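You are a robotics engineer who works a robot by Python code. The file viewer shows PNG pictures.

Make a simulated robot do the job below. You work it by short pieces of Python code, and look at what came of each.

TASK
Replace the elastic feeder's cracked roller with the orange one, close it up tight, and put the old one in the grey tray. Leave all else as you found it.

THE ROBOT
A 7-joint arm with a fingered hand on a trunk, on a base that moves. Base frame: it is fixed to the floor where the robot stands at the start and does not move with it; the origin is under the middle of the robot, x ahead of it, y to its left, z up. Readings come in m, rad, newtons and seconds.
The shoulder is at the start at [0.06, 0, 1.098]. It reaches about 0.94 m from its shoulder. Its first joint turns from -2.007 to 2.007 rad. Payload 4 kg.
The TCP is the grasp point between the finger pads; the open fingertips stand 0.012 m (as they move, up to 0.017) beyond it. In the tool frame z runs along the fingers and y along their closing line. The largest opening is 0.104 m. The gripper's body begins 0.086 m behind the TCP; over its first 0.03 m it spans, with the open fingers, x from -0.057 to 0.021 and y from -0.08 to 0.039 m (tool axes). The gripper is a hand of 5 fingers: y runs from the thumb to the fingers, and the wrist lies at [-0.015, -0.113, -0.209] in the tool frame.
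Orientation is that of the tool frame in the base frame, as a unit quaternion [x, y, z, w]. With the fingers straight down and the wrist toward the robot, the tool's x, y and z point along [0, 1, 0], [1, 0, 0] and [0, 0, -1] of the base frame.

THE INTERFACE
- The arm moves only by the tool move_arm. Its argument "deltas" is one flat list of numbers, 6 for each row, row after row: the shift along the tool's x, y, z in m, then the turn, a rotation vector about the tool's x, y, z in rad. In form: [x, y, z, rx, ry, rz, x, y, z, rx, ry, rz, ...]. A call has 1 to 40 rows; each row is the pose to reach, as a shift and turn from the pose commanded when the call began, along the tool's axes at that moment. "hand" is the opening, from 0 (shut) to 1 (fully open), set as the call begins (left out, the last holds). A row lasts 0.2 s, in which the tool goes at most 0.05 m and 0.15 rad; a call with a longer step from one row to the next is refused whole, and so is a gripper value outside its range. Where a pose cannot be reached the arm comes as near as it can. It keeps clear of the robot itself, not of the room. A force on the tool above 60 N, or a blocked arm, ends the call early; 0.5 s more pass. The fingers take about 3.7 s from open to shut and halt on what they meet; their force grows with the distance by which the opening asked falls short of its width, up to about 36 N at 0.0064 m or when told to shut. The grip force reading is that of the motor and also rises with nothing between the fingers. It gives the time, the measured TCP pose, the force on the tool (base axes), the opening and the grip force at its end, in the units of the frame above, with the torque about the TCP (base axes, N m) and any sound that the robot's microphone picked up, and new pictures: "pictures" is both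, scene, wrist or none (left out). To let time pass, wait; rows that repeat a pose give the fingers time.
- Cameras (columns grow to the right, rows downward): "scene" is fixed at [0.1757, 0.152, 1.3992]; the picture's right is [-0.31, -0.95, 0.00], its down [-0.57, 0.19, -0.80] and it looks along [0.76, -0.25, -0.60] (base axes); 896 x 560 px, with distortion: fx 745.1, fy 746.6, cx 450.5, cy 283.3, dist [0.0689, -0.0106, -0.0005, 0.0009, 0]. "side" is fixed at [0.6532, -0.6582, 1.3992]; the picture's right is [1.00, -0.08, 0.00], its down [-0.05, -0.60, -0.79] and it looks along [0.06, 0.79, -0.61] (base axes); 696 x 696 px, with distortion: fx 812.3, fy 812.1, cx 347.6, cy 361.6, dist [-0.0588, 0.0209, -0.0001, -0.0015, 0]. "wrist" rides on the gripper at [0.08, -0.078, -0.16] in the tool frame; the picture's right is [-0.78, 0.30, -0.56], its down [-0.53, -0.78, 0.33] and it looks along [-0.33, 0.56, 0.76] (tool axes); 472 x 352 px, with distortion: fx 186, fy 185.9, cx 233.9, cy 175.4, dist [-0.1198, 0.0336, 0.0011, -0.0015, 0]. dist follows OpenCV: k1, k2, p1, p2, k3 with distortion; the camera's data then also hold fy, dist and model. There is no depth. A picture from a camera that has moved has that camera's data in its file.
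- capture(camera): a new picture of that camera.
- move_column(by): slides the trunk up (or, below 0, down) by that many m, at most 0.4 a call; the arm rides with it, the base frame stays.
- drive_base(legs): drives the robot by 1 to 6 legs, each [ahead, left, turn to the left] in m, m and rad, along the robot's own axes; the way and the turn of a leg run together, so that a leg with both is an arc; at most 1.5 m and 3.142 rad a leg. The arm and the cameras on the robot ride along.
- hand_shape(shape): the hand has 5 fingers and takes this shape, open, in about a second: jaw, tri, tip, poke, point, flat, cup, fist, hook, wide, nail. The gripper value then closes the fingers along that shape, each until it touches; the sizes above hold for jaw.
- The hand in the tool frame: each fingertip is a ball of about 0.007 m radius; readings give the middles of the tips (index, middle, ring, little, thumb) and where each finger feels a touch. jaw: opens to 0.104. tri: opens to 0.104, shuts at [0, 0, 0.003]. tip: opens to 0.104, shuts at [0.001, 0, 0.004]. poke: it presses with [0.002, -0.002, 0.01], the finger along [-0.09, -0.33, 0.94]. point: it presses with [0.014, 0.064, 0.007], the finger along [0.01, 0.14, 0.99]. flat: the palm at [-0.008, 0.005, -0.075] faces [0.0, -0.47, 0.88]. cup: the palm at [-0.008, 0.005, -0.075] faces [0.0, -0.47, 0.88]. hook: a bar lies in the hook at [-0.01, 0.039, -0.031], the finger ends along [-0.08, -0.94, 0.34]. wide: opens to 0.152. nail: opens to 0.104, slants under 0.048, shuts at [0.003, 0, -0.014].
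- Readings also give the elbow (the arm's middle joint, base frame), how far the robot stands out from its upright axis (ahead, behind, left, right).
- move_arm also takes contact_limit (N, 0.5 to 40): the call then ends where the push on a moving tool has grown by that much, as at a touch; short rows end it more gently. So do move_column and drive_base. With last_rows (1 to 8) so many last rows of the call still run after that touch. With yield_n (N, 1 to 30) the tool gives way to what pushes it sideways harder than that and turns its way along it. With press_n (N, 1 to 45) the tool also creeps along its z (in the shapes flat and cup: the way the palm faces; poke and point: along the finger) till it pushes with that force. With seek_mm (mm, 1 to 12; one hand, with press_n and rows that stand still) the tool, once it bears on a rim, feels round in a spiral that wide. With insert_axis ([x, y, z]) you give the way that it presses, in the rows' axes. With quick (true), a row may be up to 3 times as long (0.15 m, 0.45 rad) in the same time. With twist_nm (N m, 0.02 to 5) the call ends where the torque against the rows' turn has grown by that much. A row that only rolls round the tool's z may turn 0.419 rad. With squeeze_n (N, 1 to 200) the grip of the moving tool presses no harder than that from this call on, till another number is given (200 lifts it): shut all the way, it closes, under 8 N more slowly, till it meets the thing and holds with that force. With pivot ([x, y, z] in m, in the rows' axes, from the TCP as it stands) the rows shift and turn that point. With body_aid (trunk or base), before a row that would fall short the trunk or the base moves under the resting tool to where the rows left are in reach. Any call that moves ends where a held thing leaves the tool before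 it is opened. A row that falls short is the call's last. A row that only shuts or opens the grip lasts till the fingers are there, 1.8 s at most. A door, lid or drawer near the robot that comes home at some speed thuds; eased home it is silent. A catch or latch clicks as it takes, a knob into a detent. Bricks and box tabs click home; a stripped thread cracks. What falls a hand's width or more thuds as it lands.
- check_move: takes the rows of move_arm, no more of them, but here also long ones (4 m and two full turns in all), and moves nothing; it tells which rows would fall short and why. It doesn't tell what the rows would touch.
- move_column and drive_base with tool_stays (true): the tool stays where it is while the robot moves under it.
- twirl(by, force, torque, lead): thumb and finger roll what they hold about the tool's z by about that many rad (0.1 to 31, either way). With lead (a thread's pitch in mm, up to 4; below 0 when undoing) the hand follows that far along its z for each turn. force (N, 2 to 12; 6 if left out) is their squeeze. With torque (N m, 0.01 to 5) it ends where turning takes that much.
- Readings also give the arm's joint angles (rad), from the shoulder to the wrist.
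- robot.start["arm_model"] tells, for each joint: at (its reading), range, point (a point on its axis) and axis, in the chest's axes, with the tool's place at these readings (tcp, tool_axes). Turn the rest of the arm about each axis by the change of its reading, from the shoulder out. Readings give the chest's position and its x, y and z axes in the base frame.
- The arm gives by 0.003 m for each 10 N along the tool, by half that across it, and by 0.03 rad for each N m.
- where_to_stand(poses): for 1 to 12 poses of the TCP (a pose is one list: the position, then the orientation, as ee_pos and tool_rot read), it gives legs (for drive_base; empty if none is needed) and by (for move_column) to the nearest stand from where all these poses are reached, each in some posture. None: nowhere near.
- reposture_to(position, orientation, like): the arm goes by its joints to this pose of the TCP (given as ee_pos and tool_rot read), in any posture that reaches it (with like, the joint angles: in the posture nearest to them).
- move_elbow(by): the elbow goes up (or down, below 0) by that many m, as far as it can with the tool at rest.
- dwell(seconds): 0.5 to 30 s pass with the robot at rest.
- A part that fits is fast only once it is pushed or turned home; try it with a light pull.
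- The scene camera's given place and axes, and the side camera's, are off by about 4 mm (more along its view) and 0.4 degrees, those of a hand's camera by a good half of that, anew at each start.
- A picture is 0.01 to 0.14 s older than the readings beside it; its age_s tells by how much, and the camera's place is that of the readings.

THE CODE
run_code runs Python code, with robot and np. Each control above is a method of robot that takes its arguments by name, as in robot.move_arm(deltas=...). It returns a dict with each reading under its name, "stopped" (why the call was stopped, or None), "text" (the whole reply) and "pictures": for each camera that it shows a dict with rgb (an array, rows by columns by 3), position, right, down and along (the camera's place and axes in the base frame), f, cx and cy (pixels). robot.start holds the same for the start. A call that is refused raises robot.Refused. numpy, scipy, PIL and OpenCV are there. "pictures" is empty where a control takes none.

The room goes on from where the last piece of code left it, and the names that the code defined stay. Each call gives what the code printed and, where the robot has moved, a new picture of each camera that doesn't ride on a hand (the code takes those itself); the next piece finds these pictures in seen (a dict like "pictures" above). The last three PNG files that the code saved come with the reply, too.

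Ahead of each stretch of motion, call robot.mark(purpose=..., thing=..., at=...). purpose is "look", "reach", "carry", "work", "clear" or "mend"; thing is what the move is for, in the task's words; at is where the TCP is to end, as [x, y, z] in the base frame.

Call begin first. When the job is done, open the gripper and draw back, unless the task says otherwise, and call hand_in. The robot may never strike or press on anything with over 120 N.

Request:
begin()

```text
The code runs in /workdir/runs/start0.
t: 0.0
ee_pos: [0.4752, -0.0634, 1.0045]
tool_rot: [0.708, 0.707, 0.0, -0.001]
force: [-0.5, -0.7, -0.3]
ft_torque: [-0.03, 0.0, -0.01]
finger_gap: 0.1037
grip_force: 0.0
shape: jaw
fingertips: [[0.0061, 0.058, 0.0027], [-0.0111, 0.0581, 0.004], [-0.0282, 0.059, -0.0006], [-0.043, 0.0569, -0.019], [-0.0007, -0.0585, 0.0015]]
joint angles: [1.131, 0.225, 0.958, 2.15, -0.166, 0.23, -0.096]
elbow: [0.0934, -0.0713, 1.4423]
trunk travel left (down, up): [-0.678, 0.312]
robot x, y, heading: [-0.0017, -0.0023, 0.0]
stands out: [0.552, 0.276, 0.276, 0.276]
chest position: [0.0021, -0.0003, 1.0971]
chest axes: [[1.0, 0.0, -0.0008], [0.0, 1.0, -0.0002], [0.0008, 0.0002, 1.0]]
at 0 s; pictures: scene, side
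```

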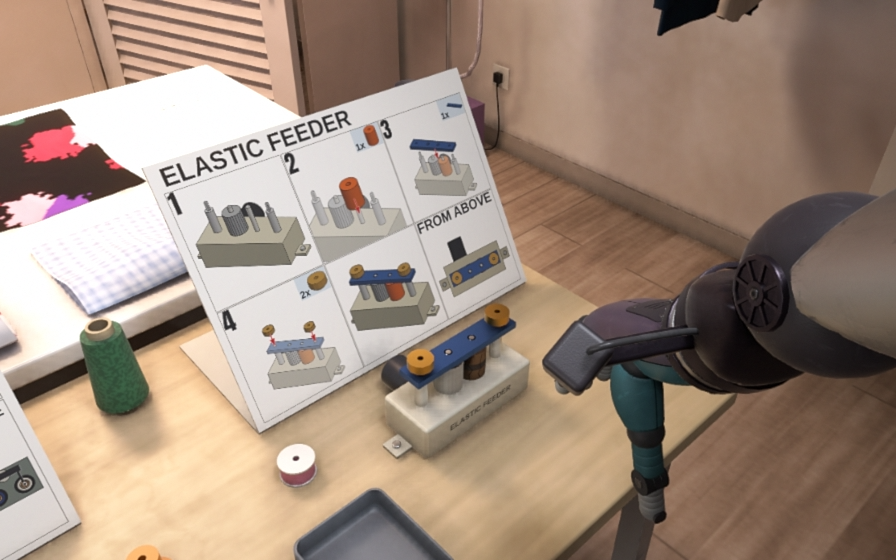

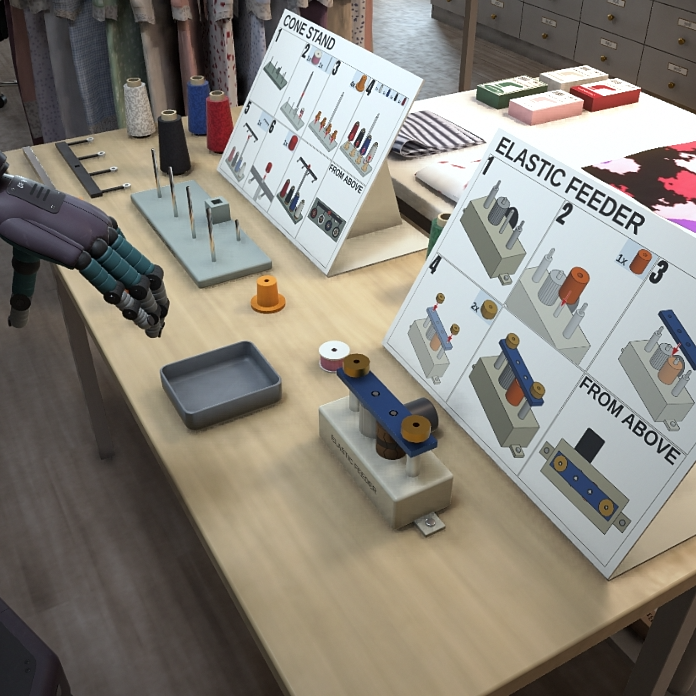

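```python
import cv2, pprint
from PIL import Image
s=robot.start
print({k:(v if k not in('pictures',) else list(v.keys())) for k,v in s.items()})
pics={c:robot.capture(camera=c) for c in ['scene','side','wrist']}
for c,p in pics.items():
    print(c, p.keys())
    q=p['pictures'][c]
    print({k:v for k,v in q.items() if k!='rgb'})
def save(name,rgb,box=None,sc=1):
    im=Image.fromarray(rgb)
    if box: im=im.crop(box)
    im=im.resize((int(im.width*sc),int(im.height*sc)),Image.LANCZOS)
    im.save(name)
P={c:pics[c]['pictures'][c] for c in pics}
save('a.png',P['scene']['rgb'],(140,60,560,470),3)
save('b.png',P['side']['rgb'],(290,320,490,550),5)
save('c.png',P['wrist']['rgb'],None,2)
```

```text
{'stopped': None, 'text': 't: 0.0\nee_pos: [0.4752, -0.0634, 1.0045]\ntool_rot: [0.708, 0.707, 0.0, -0.001]\nforce: [-0.5, -0.7, -0.3]\nft_torque: [-0.03, 0.0, -0.01]\nfinger_gap: 0.1037\ngrip_force: 0.0\nshape: jaw\nfingertips: [[0.0061, 0.058, 0.0027], [-0.0111, 0.0581, 0.004], [-0.0282, 0.059, -0.0006], [-0.043, 0.0569, -0.019], [-0.0007, -0.0585, 0.0015]]\njoint angles: [1.131, 0.225, 0.958, 2.15, -0.166, 0.23, -0.096]\nelbow: [0.0934, -0.0713, 1.4423]\ntrunk travel left (down, up): [-0.678, 0.312]\nrobot x, y, heading: [-0.0017, -0.0023, 0.0]\nstands out: [0.552, 0.276, 0.276, 0.276]\nchest position: [0.0021, -0.0003, 1.0971]\nchest axes: [[1.0, 0.0, -0.0008], [0.0, 1.0, -0.0002], [0.0008, 0.0002, 1.0]]', 't': 0.0, 'ee_pos': [0.4752, -0.0634, 1.0045], 'tool_rot': [0.708, 0.707, 0.0, -0.001], 'force': [-0.5, -0.7, -0.3], 'ft_torque': [-0.03, 0.0, -0.01], 'finger_gap': 0.1037, 'grip_force': 0.0, 'shape': 'jaw', 'fingertips': [[0.0061, 0.058, 0.0027], [-0.0111, 0.0581, 0.004], [-0.0282, 0.059, -0.0006], [-0.043, 0.0569, -0.019], [-0.0007, -0.0585, 0.0015]], 'joint angles': [1.131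, 0.225, 0.958, 2.15, -0.166, 0.23, -0.096], 'elbow': [0.0934, -0.0713, 1.4423], 'trunk travel left (down, up)': [-0.678, 0.312], 'robot x, y, heading': [-0.0017, -0.0023, 0.0], 'stands out': [0.552, 0.276, 0.276, 0.276], 'chest position': [0.0021, -0.0003, 1.0971], 'chest axes': [[1.0, 0.0, -0.0008], [0.0, 1.0, -0.0002], [0.0008, 0.0002, 1.0]], 'pictures': ['scene', 'wrist', 'side'], 'arm_model': {'at': [1.13097, 0.2255, 0.95871, 2.15025, -0.16598, 0.22986, -0.09529], 'range': [[-1.95477, 1.95477], [-0.31416, 2.70526], [-2.56563, 2.56563], [0.03491, 2.6529], [-2.86234, 2.86234], [-2.00713, 2.00713], [-3.00197, 3.00197]], 'point': [[0.0592, -0.0002, -0.0998], [0.0591, -0.0003, 0.0002], [0.069, -0.0215, 0.1025], [0.0921, -0.0711, 0.3413], [0.1781, -0.0736, 0.2696], [0.3608, -0.0787, 0.1171], [0.4029, -0.0787, 0.0612]], 'axis': [[0.0008, 0.0002, -1.0], [0.9048, 0.4258, 0.0009], [0.0943, -0.2025, 0.9747], [0.1801, 0.9664, 0.1833], [0.7676, -0.0215, -0.6406], [0.076, 0.9954, 0.0576], [0.6024, 0.0002, -0.7982]], 'slides': [False, False, False, False, False, False, False], 'tcp': [0.4744, -0.0636, -0.092], 'tool_axes': [[0.0, 1.0, 0.0003], [1.0, 0.0, 0.0008], [0.0008, 0.0003, -1.0]]}}
scene dict_keys(['stopped', 'text', 'taken', 'pictures'])
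{'position': array([0.1757, 0.152 , 1.3992]), 'right': array([-0.3112, -0.9503,  0.    ]), 'down': array([-0.5677,  0.1859, -0.802 ]), 'along': array([ 0.7621, -0.2496, -0.5974]), 'f': 745.1, 'cx': 450.5, 'cy': 283.3, 'fy': 746.6, 'dist': array([ 0.0689, -0.0106, -0.0005,  0.0009,  0.    ]), 'model': 'radial', 'age_s': 0.109}
side dict_keys(['stopped', 'text', 'taken', 'pictures'])
{'position': array([ 0.6532, -0.6582,  1.3992]), 'right': array([ 0.997, -0.077,  0.   ]), 'down': array([-0.0468, -0.605 , -0.7949]), 'along': array([ 0.0612,  0.7925, -0.6068]), 'f': 812.3, 'cx': 347.6, 'cy': 361.6, 'fy': 812.1, 'dist': array([-0.0588,  0.0209, -0.0001, -0.0015,  0.    ]), 'model': 'radial', 'age_s': 0.119}
wrist dict_keys(['stopped', 'text', 'taken', 'pictures'])
{'position': array([0.3986, 0.017 , 1.164 ]), 'right': array([ 0.2957, -0.7757,  0.5575]), 'down': array([-0.7766, -0.5351, -0.3325]), 'along': array([ 0.5563, -0.3346, -0.7607]), 'f': 186.0, 'cx': 233.9, 'cy': 175.4, 'fy': 185.9, 'dist': array([-0.1198,  0.0336,  0.0011, -0.0015,  0.    ]), 'model': 'radial', 'age_s': 0.019}
at 0 s; pictures: a.png, b.png, c.png
```

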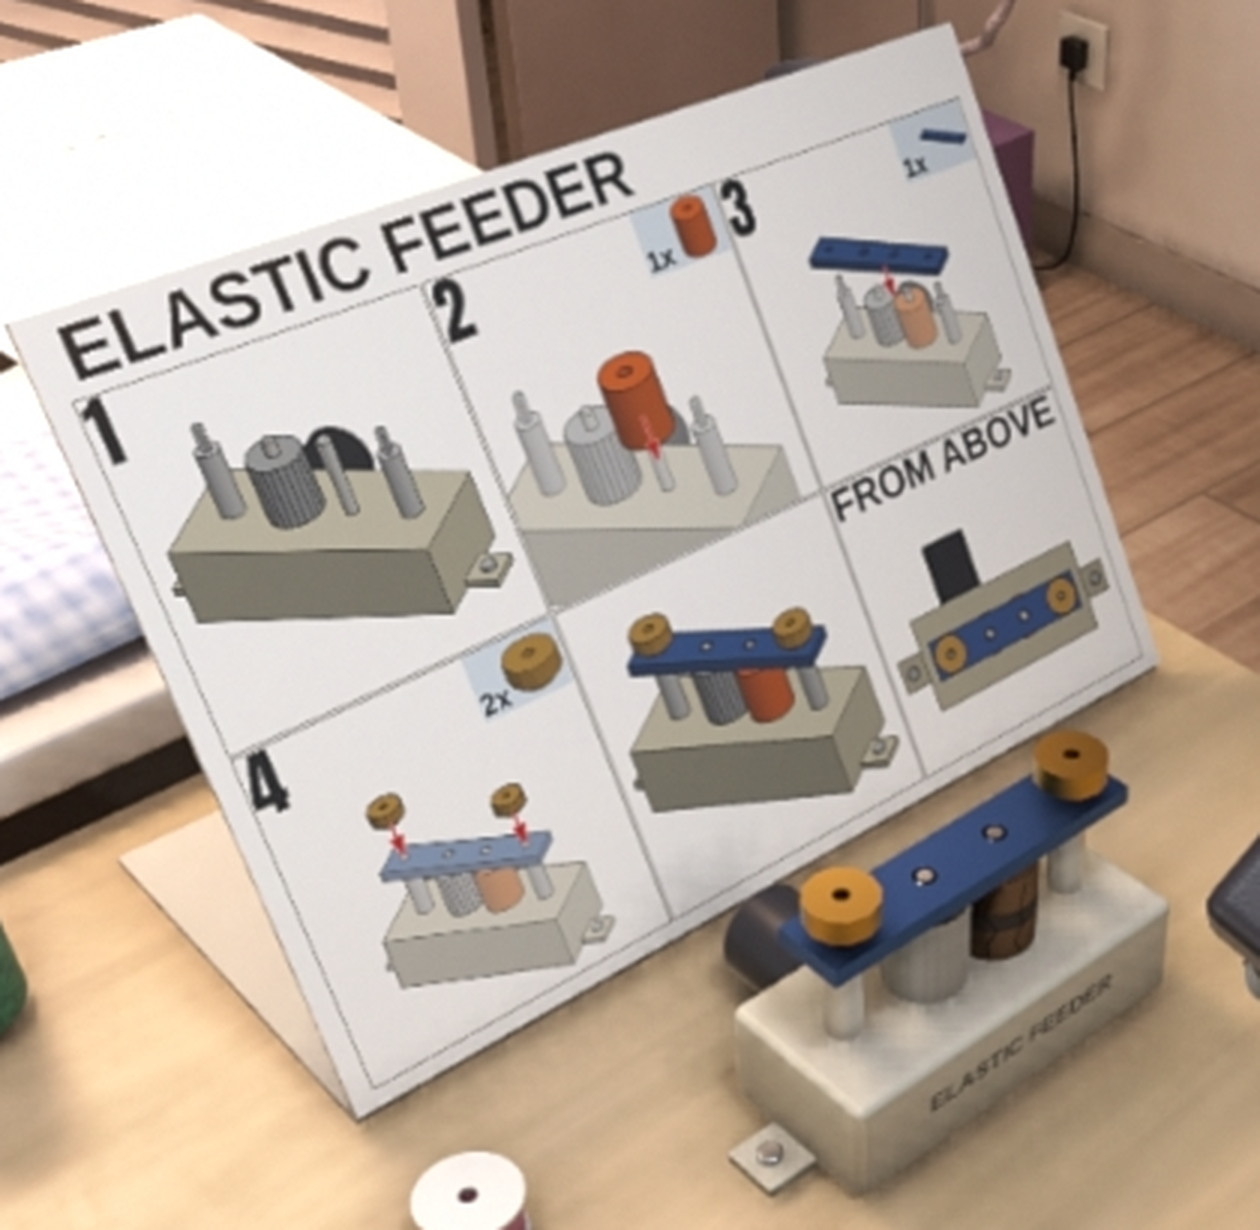

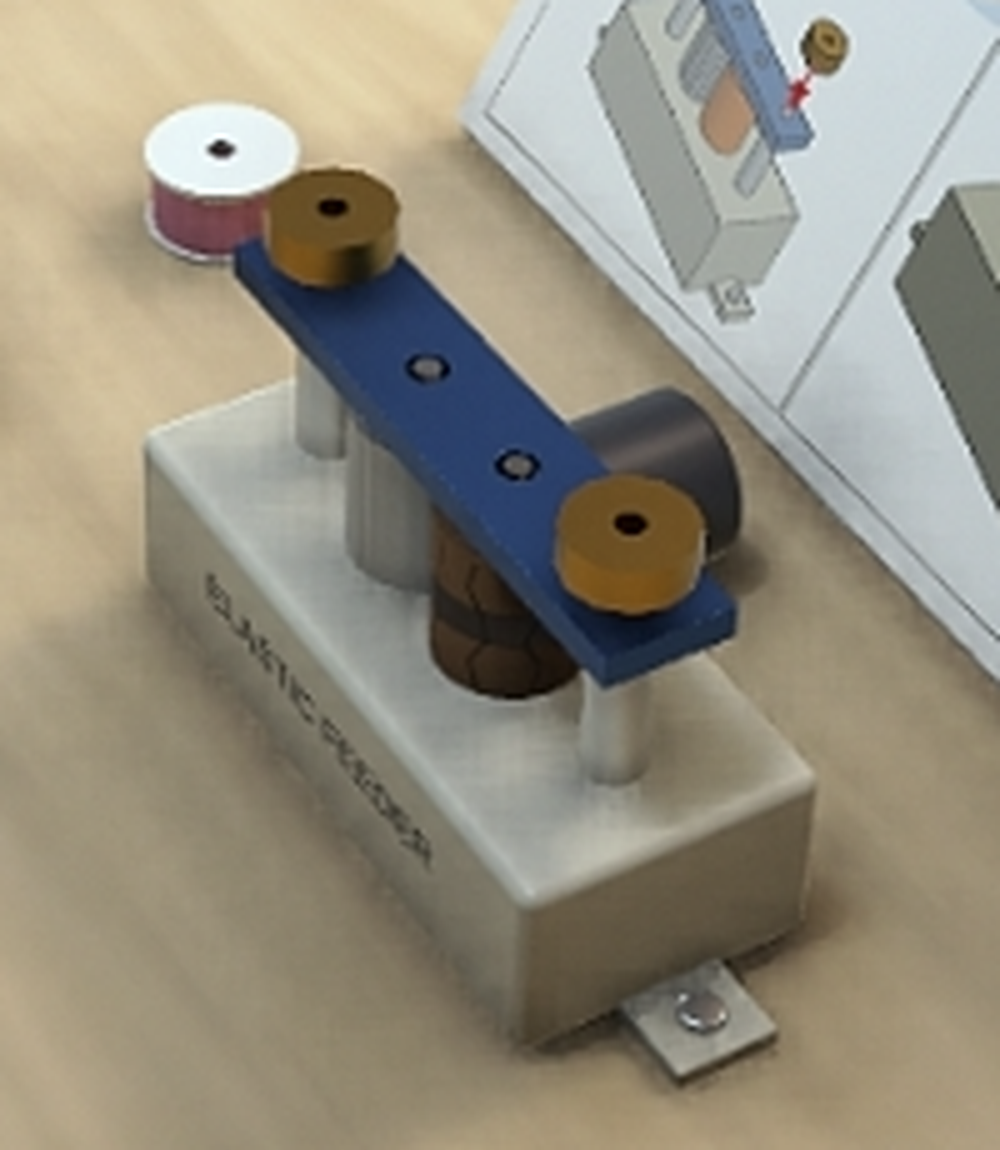

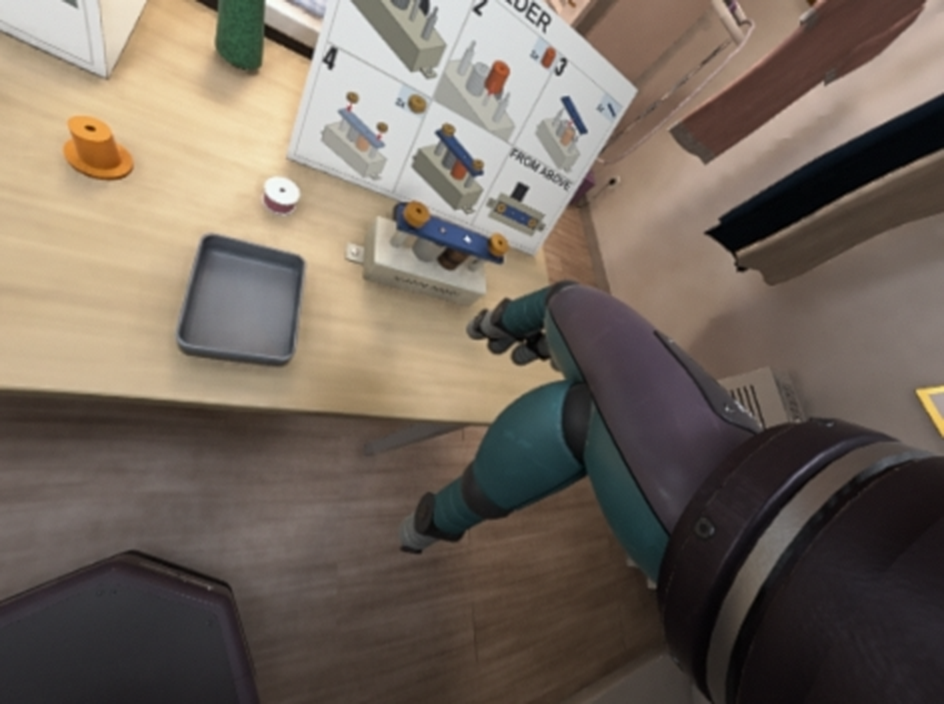

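```python
save('a.png',P['side']['rgb'],(200,0,440,290),4)
save('b.png',P['side']['rgb'],(0,60,330,360),3.5)
save('c.png',P['scene']['rgb'],(0,280,448,560),2.5)
```

```text
at 0 s; pictures: a.png, b.png, c.png
```

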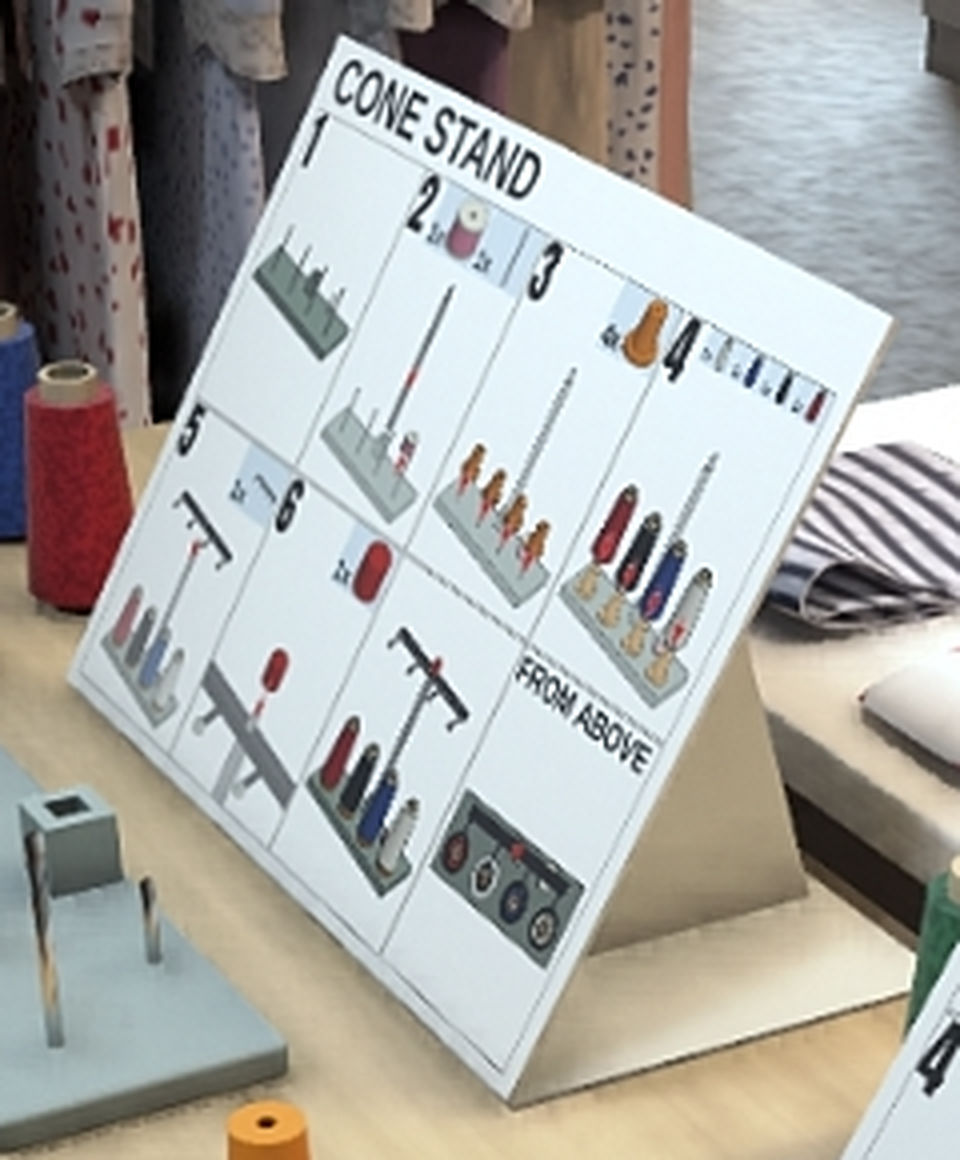

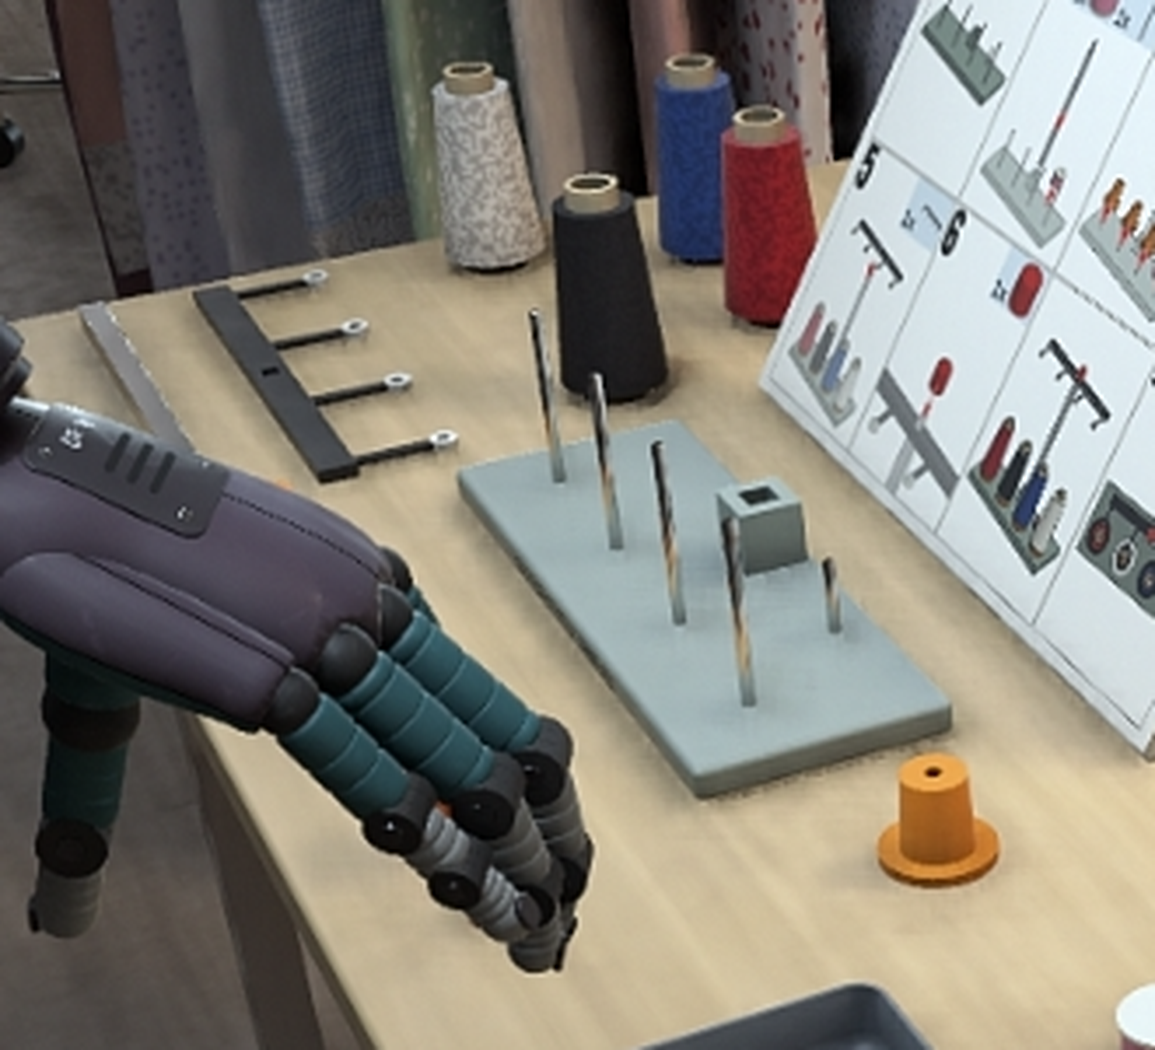

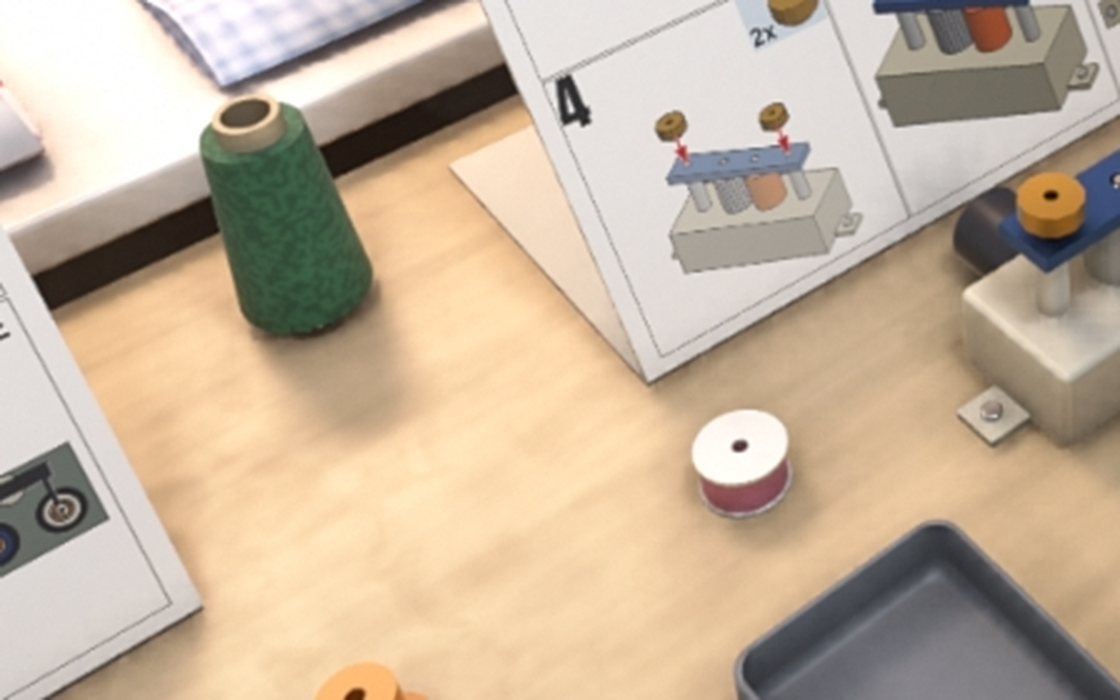

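```python
from scipy.spatial.transform import Rotation as Rot
from scipy.optimize import least_squares
np.set_printoptions(precision=4,suppress=True,linewidth=150)
def KD(p): return np.array([[p['f'],0,p['cx']],[0,p['fy'],p['cy']],[0,0,1.]]),np.array(p['dist'],float)
def RC(p): return np.array([p['right'],p['down'],p['along']],float)
def ray(p,uv):
    K,D=KD(p)
    n=cv2.undistortPointsIter(np.array([[uv]],float),K,D,None,None,(3,100,1e-9))[0,0]
    d=RC(p).T@np.array([n[0],n[1],1]); return np.array(p['position'],float),d/np.linalg.norm(d)
def proj(p,X):
    K,D=KD(p); X=np.atleast_2d(np.array(X,float))
    Y=(X-np.array(p['position']))@RC(p).T
    return cv2.projectPoints(Y,np.zeros(3),np.zeros(3),K,D)[0][:,0]
def onz(p,uv,z):
    o,d=ray(p,uv); return o+d*(z-o[2])/d[2]
def tri(*obs):
    A=np.zeros((3,3));b=np.zeros(3);rs=[]
    for p,uv in obs:
        o,d=ray(p,uv);M=np.eye(3)-np.outer(d,d);A+=M;b+=M@o;rs.append((o,M))
    X=np.linalg.solve(A,b)
    return X,[round(float(np.linalg.norm(M@(X-o))),4) for o,M in rs]
def un(box,sc,uv): return (box[0]+(uv[0]+0.5)/sc-0.5, box[1]+(uv[1]+0.5)/sc-0.5)
save('a.png',P['scene']['rgb'],(370,290,540,470),6)
save('b.png',P['side']['rgb'],(305,340,465,545),6)
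save('c.png',P['wrist']['rgb'],(165,85,265,165),10)
```

```text
at 0 s; pictures: a.png, b.png, c.png
```

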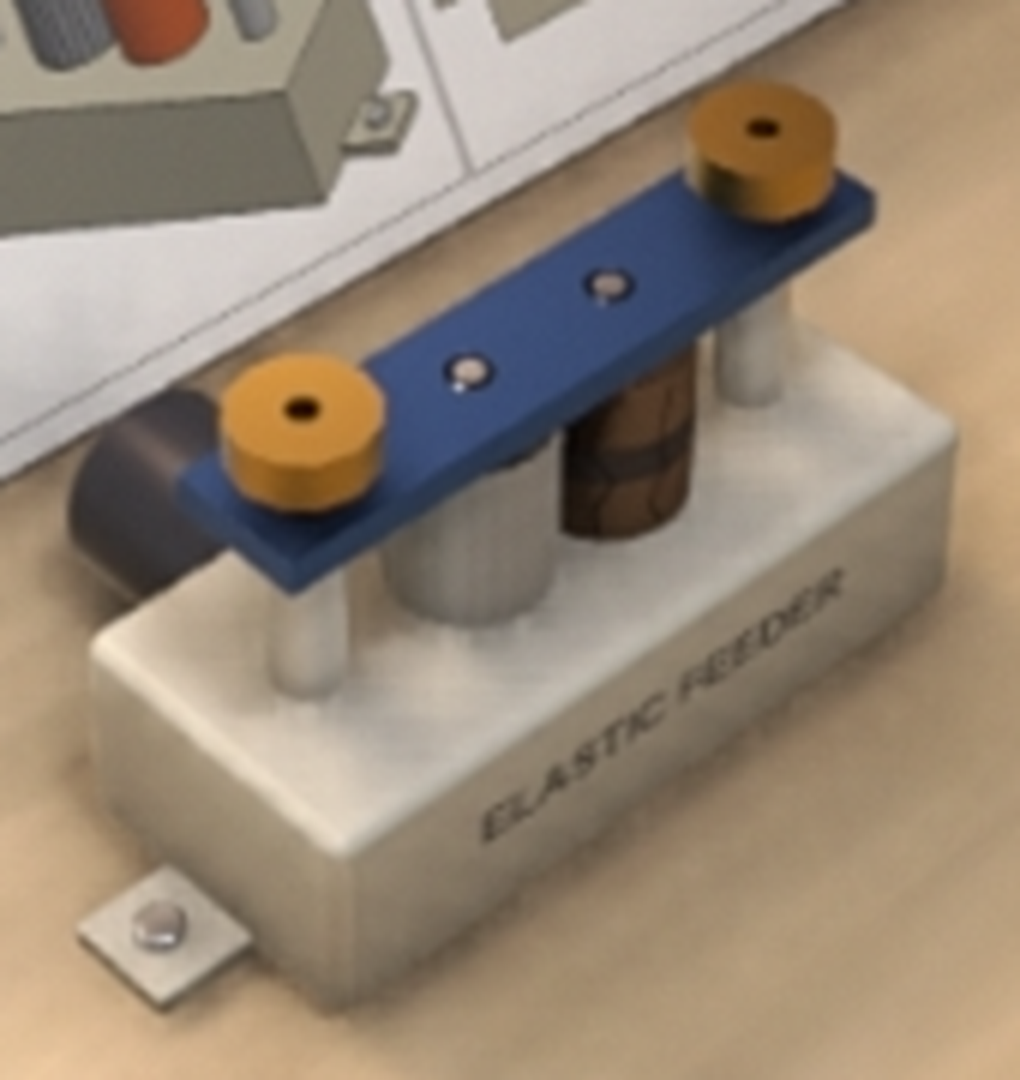

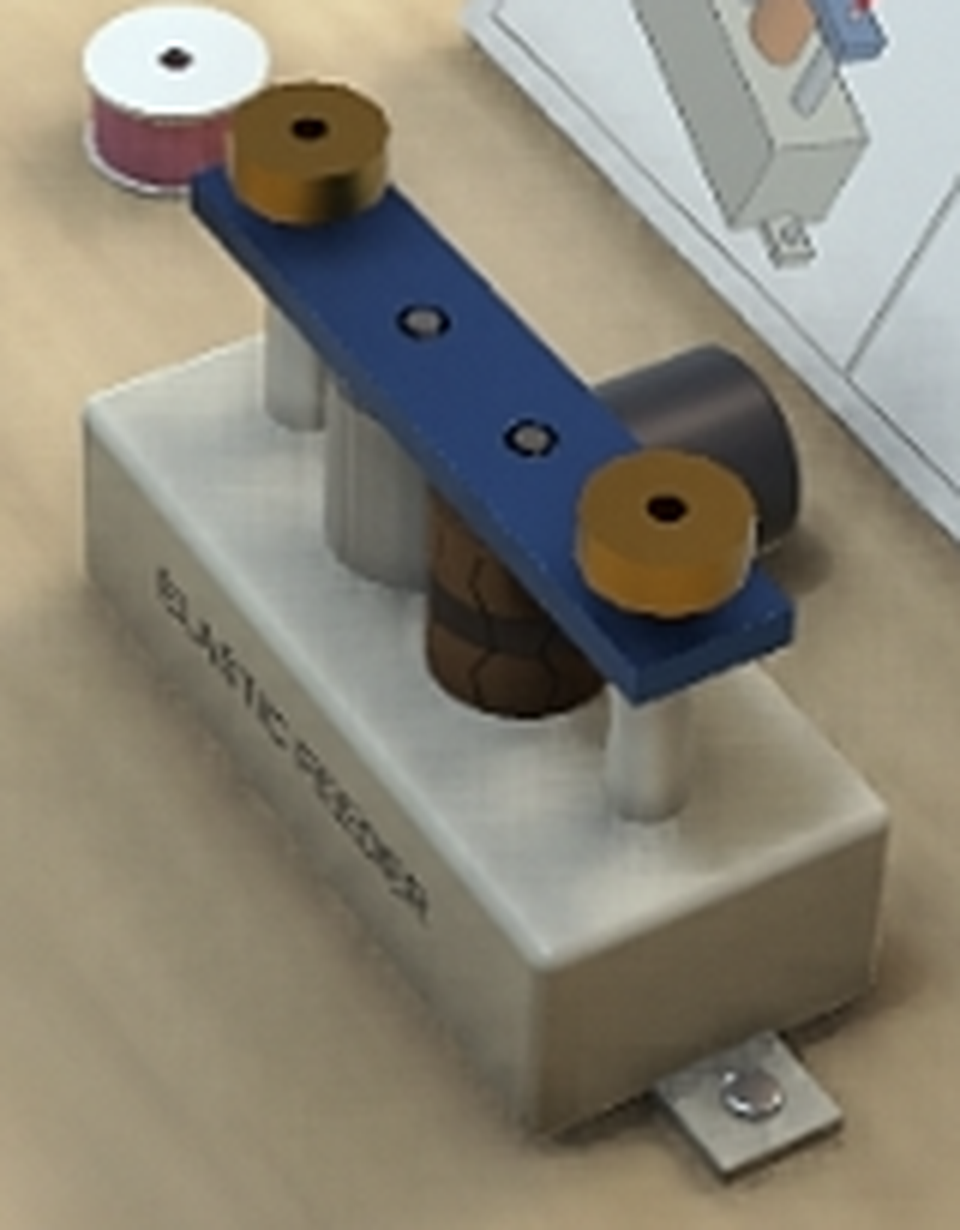

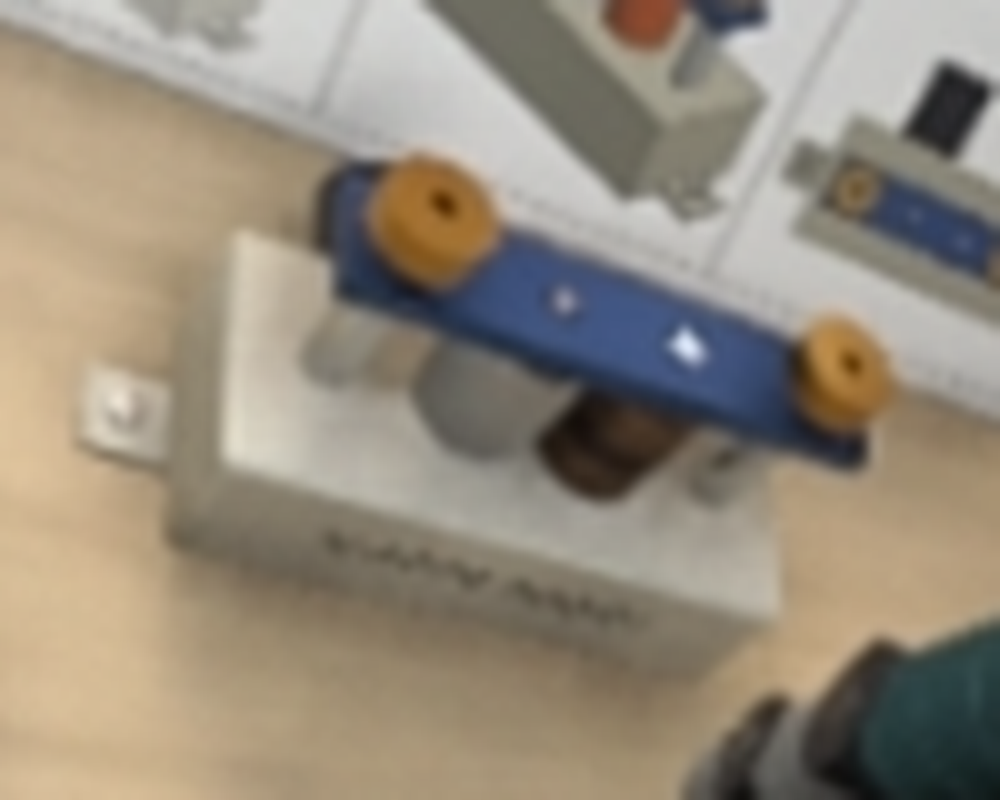

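```python
P0=dict(P)
A=lambda uv:(P0['scene'],un((370,290),6,uv))
B=lambda uv:(P0['side'],un((305,340),6,uv))
C=lambda uv:(P0['wrist'],un((165,85),10,uv))
F={'nutL':[A((302,408)),B((309,128)),C((443,203))],
'nutR':[A((763,128)),B((666,509)),C((851,363))],
'shL':[A((469,371)),B((424,321)),C((564,299))],
'shR':[A((609,285)),B((531,438)),C((686,346))],
'plNL':[A((294,562)),B((193,178))],
'plNR':[A((875,193)),B((635,672))],
'boxNL':[A((342,850)),B((85,410)),C((226,462))],
'boxNR':[A((955,430)),B((542,966)),C((775,612))],
'boxNLb':[A((342,1012)),B((88,580))],
'boxNRb':[A((942,590)),B((540,1138))],
'bobbin':[(P0['scene'],un((140,60),3,(467,1195))),B((175,58))],
'screwL':[A((159,922)),C((121,405))],
'cardL':[(P0['scene'],un((140,60),3,(358,1120))),B((460,35))],
}
for k,v in F.items():
    print(k,tri(*v[:2]), tri(*v) if len(v)>2 else '')
```

```text
nutL (array([0.714 , 0.0075, 0.8907]), [0.0009, 0.0009]) (array([0.714 , 0.0081, 0.8904]), [0.001, 0.001, 0.0008])
nutR (array([ 0.7615, -0.0934,  0.8893]), [0.0008, 0.0008]) (array([ 0.7618, -0.0925,  0.889 ]), [0.0009, 0.0012, 0.0012])
shL (array([ 0.7306, -0.0273,  0.8751]), [0.0009, 0.0009]) (array([ 0.7308, -0.0266,  0.875 ]), [0.0008, 0.0012, 0.001])
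shR (array([ 0.745 , -0.0582,  0.8748]), [0.0008, 0.0008]) (array([ 0.7453, -0.0574,  0.8746]), [0.0009, 0.0012, 0.0011])
plNL (array([0.6944, 0.0149, 0.8753]), [0.001, 0.001]) 
plNR (array([ 0.7547, -0.1135,  0.874 ]), [0.001, 0.001]) 
boxNL (array([0.6748, 0.013 , 0.8252]), [0.0016, 0.0016]) (array([0.6749, 0.0136, 0.8251]), [0.0015, 0.0019, 0.0007])
boxNR (array([ 0.7406, -0.127 ,  0.8236]), [0.0013, 0.0013]) (array([ 0.7416, -0.1257,  0.8237]), [0.0009, 0.0027, 0.0029])
boxNLb (array([0.6748, 0.0134, 0.7837]), [0.0022, 0.0022]) 
boxNRb (array([ 0.7414, -0.127 ,  0.7817]), [0.0007, 0.0007]) 
bobbin (array([0.6991, 0.1442, 0.8063]), [0.0015, 0.0015]) 
screwL (array([0.6944, 0.0418, 0.7972]), [0.0007, 0.0007]) 
cardL (array([0.7622, 0.1755, 0.7865]), [0.0023, 0.0023])
at 0 s; pictures: none, as the robot has not moved
```

```python
def ortho(p,z,x0=0.3,x1=1.0,y0=-0.4,y1=0.55,res=0.001,grid=0.05):
    xs=np.arange(x1,x0,-res);ys=np.arange(y1,y0,-res)
    X,Y=np.meshgrid(xs,ys,indexing='ij')
    uv=proj(p,np.stack([X.ravel(),Y.ravel(),np.full(X.size,z)],1)).reshape(*X.shape,2).astype(np.float32)
    im=cv2.remap(p['rgb'],uv[...,0],uv[...,1],cv2.INTER_CUBIC)
    if grid:
      for x in np.arange(np.ceil(x0/grid)*grid,x1,grid):
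        r=int(round((x1-x)/res)); cv2.line(im,(0,r),(im.shape[1],r),(0,255,0),1); cv2.putText(im,'%.3f'%x,(2,r-2),0,0.4,(255,0,0),1)
      for y in np.arange(np.ceil(y0/grid)*grid,y1,grid):
        c=int(round((y1-y)/res)); cv2.line(im,(c,0),(c,im.shape[0]),(0,255,0),1); cv2.putText(im,'%.3f'%y,(c+2,12),0,0.4,(255,0,0),1)
    return im
save('a.png',ortho(P0['side'],0.784))
print(onz(P0['side'],(127,290),0.81), onz(P0['side'],(610,578),0.785))
print('card top',tri((P0['scene'],(143,167)),(P0['side'],(499,128))))
```

```text
[0.4266 0.2941 0.81  ] [ 0.9334 -0.2061  0.785 ]
card top (array([0.8984, 0.2329, 1.0478]), [0.0005, 0.0005])
at 0 s; pictures: a.png
```

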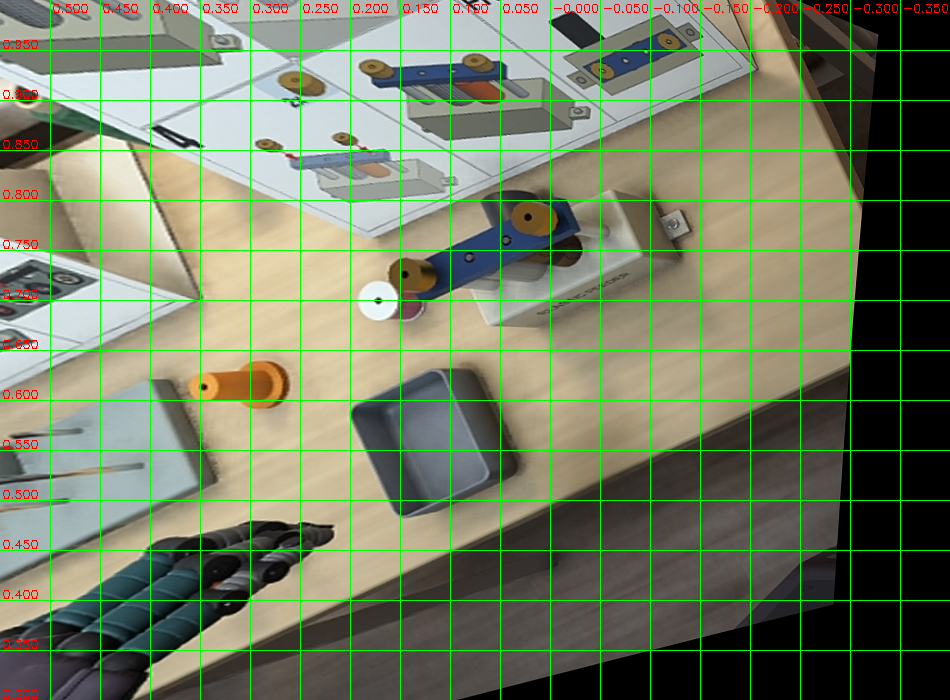

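```python
from scipy.spatial.transform import Slerp
nutL=np.array([0.714,0.0081,0.8900]); nutR=np.array([0.7618,-0.0925,0.8895])
U=nutL-nutR;U[2]=0;U/=np.linalg.norm(U); V=np.array([U[1],-U[0],0]); Z=np.array([0,0,1.])
def Ryaw(a): 
    v=np.array([np.cos(a),np.sin(a),0]);u=np.array([-v[1],v[0],0])
    return Rot.from_matrix(np.stack([u,v,-Z],1))
yawF=np.arctan2(V[1],V[0]); RF=Ryaw(yawF); print(np.degrees(yawF))
last=robot.start
def show(r,full=False):
    global last
    last=r
    if full: print(r['text']); return r
    print('\n'.join(l for l in r['text'].split('\n') if not l.startswith(('elbow','trunk','robot x','stands','chest','shape'))))
    return r
def pose(): return np.array(last['ee_pos']),Rot.from_quat(last['tool_rot'])
def plan(pts,R=None,step=0.035,rstep=0.12,rad=0.03,ease=True,nmin=1):
    p0,R0=pose()
    if R is None: R=R0
    W=[p0]+[np.array(p,float) for p in pts]
    path=[W[0]]
    for i in range(1,len(W)-1):
        a,b,c=W[i-1],W[i],W[i+1]
        la,lc=np.linalg.norm(a-b),np.linalg.norm(c-b)
        pa=b+(a-b)/la*min(rad,la*0.45);pc=b+(c-b)/lc*min(rad,lc*0.45)
        for t in np.linspace(0,1,12): path.append((1-t)**2*pa+2*t*(1-t)*b+t*t*pc)
    path.append(W[-1]);path=np.array(path)
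    s=np.r_[0,np.cumsum(np.linalg.norm(np.diff(path,axis=0),axis=1))];L=s[-1]
    rv=(R0.inv()*R).as_rotvec()
    k=1.35 if ease else 1
    n=int(max(nmin,np.ceil(k*L/step),np.ceil(k*np.linalg.norm(rv)/rstep)))
    t=np.arange(1,n+1)/n
    if ease: t=0.3*t+0.7*(3*t**2-2*t**3)
    rows=[]
    for f in t:
        p=np.array([np.interp(f*L,s,path[:,j]) for j in range(3)])
        rows.append(np.r_[R0.inv().apply(p-p0),rv*f])
    return np.array(rows)
def go(pts,R=None,step=0.04,hold=0,rad=0.03,ease=True,nmin=1,**kw):
    rows=plan(pts,R,step=step,rad=rad,ease=ease,nmin=nmin)
    if hold: rows=np.vstack([rows]+[rows[-1:]]*hold)
    return show(robot.move_arm(deltas=[float(x) for x in rows.ravel()],**kw))
def chk(pts,R=None):
    print(robot.check_move(deltas=[float(x) for x in plan(pts,R,step=0.1).ravel()])['text'])
def mark(p,t,at): robot.mark(purpose=p,thing=t,at=[float(x) for x in at])
chk([nutL+Z*0.04,nutL-Z*0.003,nutR,nutR-Z*0.04],RF)
tgt=nutL+Z*0.035
mark('reach','left thumb nut of the elastic feeder',tgt)
show(robot.hand_shape(shape='tip'))
r=go([tgt+Z*0.04-V*0.03,tgt],RF,hand=0.48,pictures='wrist')
W1=r['pictures']['wrist'];save('c.png',W1['rgb'],None,2.5)
```

```text
25.414688115748366
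every row is in reach
fingertips at the last pose, as now bent (base frame): [[0.812, -0.062, 0.848], [0.82, -0.077, 0.847], [0.827, -0.092, 0.851], [0.832, -0.107, 0.87], [0.709, -0.118, 0.849]]
t: 0.9
ee_pos: [0.4755, -0.0635, 1.0046]
tool_rot: [0.708, 0.707, 0.0, -0.001]
force: [-0.6, 0.2, -0.2]
ft_torque: [-0.02, 0.03, -0.01]
finger_gap: 0.1032
grip_force: 0.1
fingertips: [[0.0012, 0.0581, 0.0029], [-0.0099, -0.0031, -0.0428], [-0.0256, -0.0079, -0.0501], [-0.0358, -0.0092, -0.0553], [-0.0007, -0.0585, 0.0015]]
joint angles: [1.127, 0.225, 0.955, 2.149, -0.168, 0.232, -0.093]
t: 4.2
ee_pos: [0.7138, 0.0073, 0.9278]
tool_rot: [0.533, 0.846, 0.0, 0.003]
force: [-0.1, 1.3, 0.0]
ft_torque: [0.01, 0.01, -0.02]
finger_gap: 0.0495
grip_force: 0.0
fingertips: [[0.0004, 0.0317, 0.0039], [-0.0089, -0.002, -0.0468], [-0.0254, -0.0068, -0.055], [-0.0365, -0.0081, -0.062], [-0.0001, -0.0336, 0.0029]]
joint angles: [0.51, 0.986, 0.733, 1.288, -0.475, 0.478, -0.304]
joints allow a turn about the tool's z of: [2.443, -1.222]
at 4 s; pictures: scene, side, c.png
```

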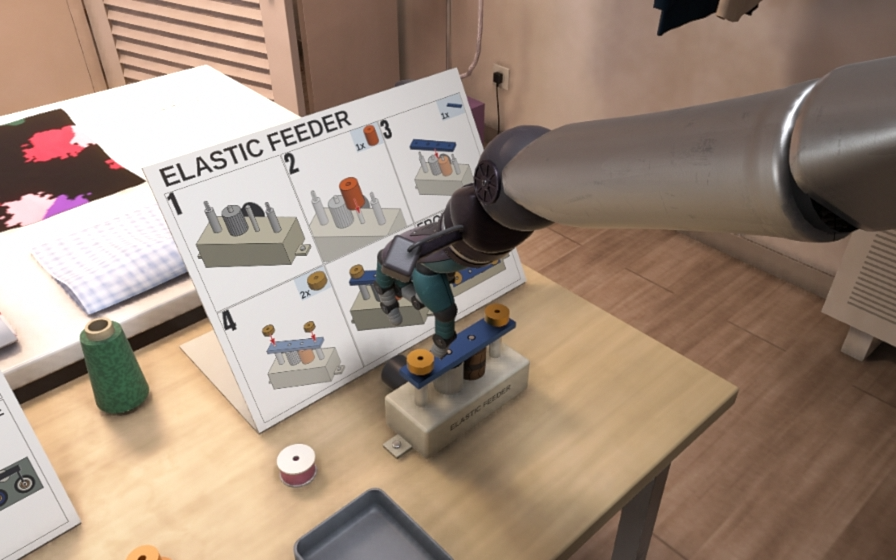

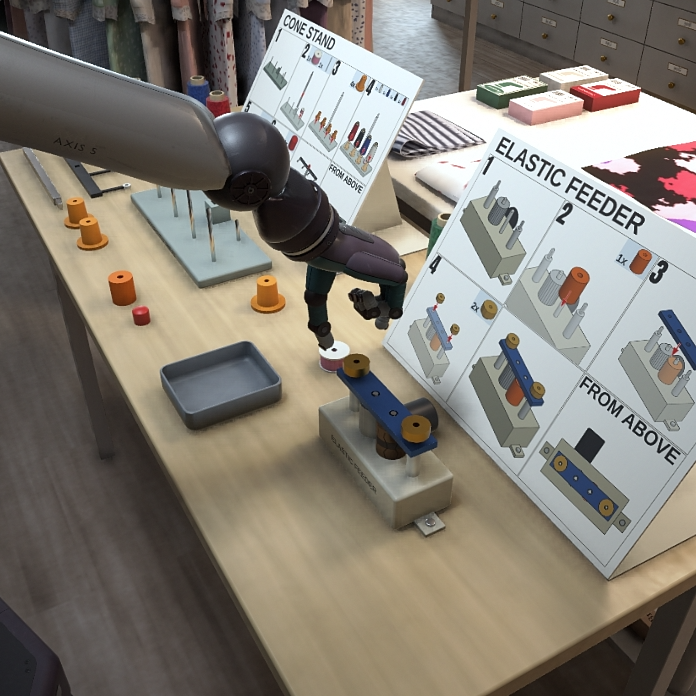

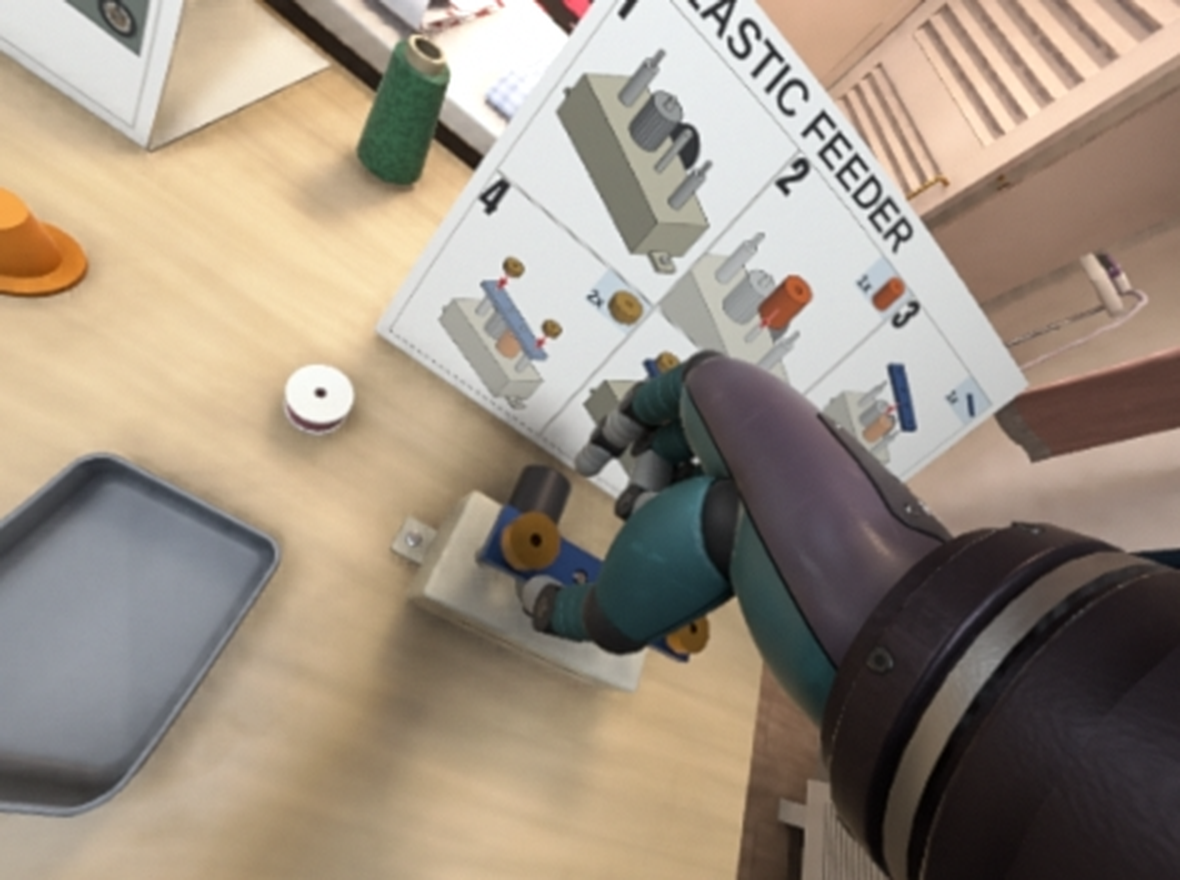

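```python
def cap(c): return robot.capture(camera=c)['pictures'][c]
def tipsW():
    p,R=pose(); return p+R.apply(np.array(last['fingertips']))
def view(p,c,half=0.06,size=700,pts=(),balls=(),circs=(),lines=()):
    uv=proj(p,c)[0]; d=(np.array(c)-p['position'])@p['along']; h=int(round(half*p['f']/d))
    x0,y0=int(round(uv[0]))-h,int(round(uv[1]))-h; sc=size/(2*h)
    im=np.array(Image.fromarray(p['rgb']).crop((x0,y0,x0+2*h,y0+2*h)).resize((size,size),Image.BICUBIC))
    T=lambda X:((proj(p,X)-[x0,y0]+0.5)*sc-0.5)
    def poly(X,col,closed=True): cv2.polylines(im,[np.round(T(X)*16).astype(np.int32)],closed,col,1,cv2.LINE_AA,4)
    th=np.linspace(0,2*np.pi,48)[:,None]
    for X in pts: cv2.drawMarker(im,tuple(int(round(v)) for v in T(X)[0]),(255,0,0),0,9,1)
    for X,r in balls:
        n=X-p['position'];n/=np.linalg.norm(n);a=np.cross(n,Z);a/=np.linalg.norm(a);b=np.cross(n,a)
        poly(X+r*(np.cos(th)*a+np.sin(th)*b),(0,255,0))
    for X,r in circs: poly(X+r*(np.cos(th)*U+np.sin(th)*V),(0,255,255))
    for L in lines: poly(np.array(L),(255,255,0))
    return im,((x0,y0),sc)
def views(ps,c,name='a.png',**kw):
    out=[view(p,c,**kw) for p in ps]
    Image.fromarray(np.hstack([o[0] for o in out])).save(name)
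    return [o[1] for o in out]
P1={c:cap(c) for c in ['scene','side','wrist']}
print(P1['wrist']['position'],W1['position'],P1['scene']['position'],P1['side']['position'])
t=tipsW()
for n,c in zip('abc',P1):
    print(views([P1[c]],nutL+Z*0.015,name=n+'.png',size=900,half=0.055,pts=[nutL],balls=[(t[0],0.007),(t[4],0.007)],circs=[(nutL,0.014)]))
```

```text
[0.6095 0.0485 1.0854] [0.6095 0.0485 1.0854] [0.1757 0.152  1.3992] [ 0.6532 -0.6582  1.3992]
[((365, 293), 8.181818181818182)]
[((303, 295), 8.333333333333334)]
[((171, 165), 9.183673469387756)]
at 4 s; pictures: a.png, b.png, c.png
```

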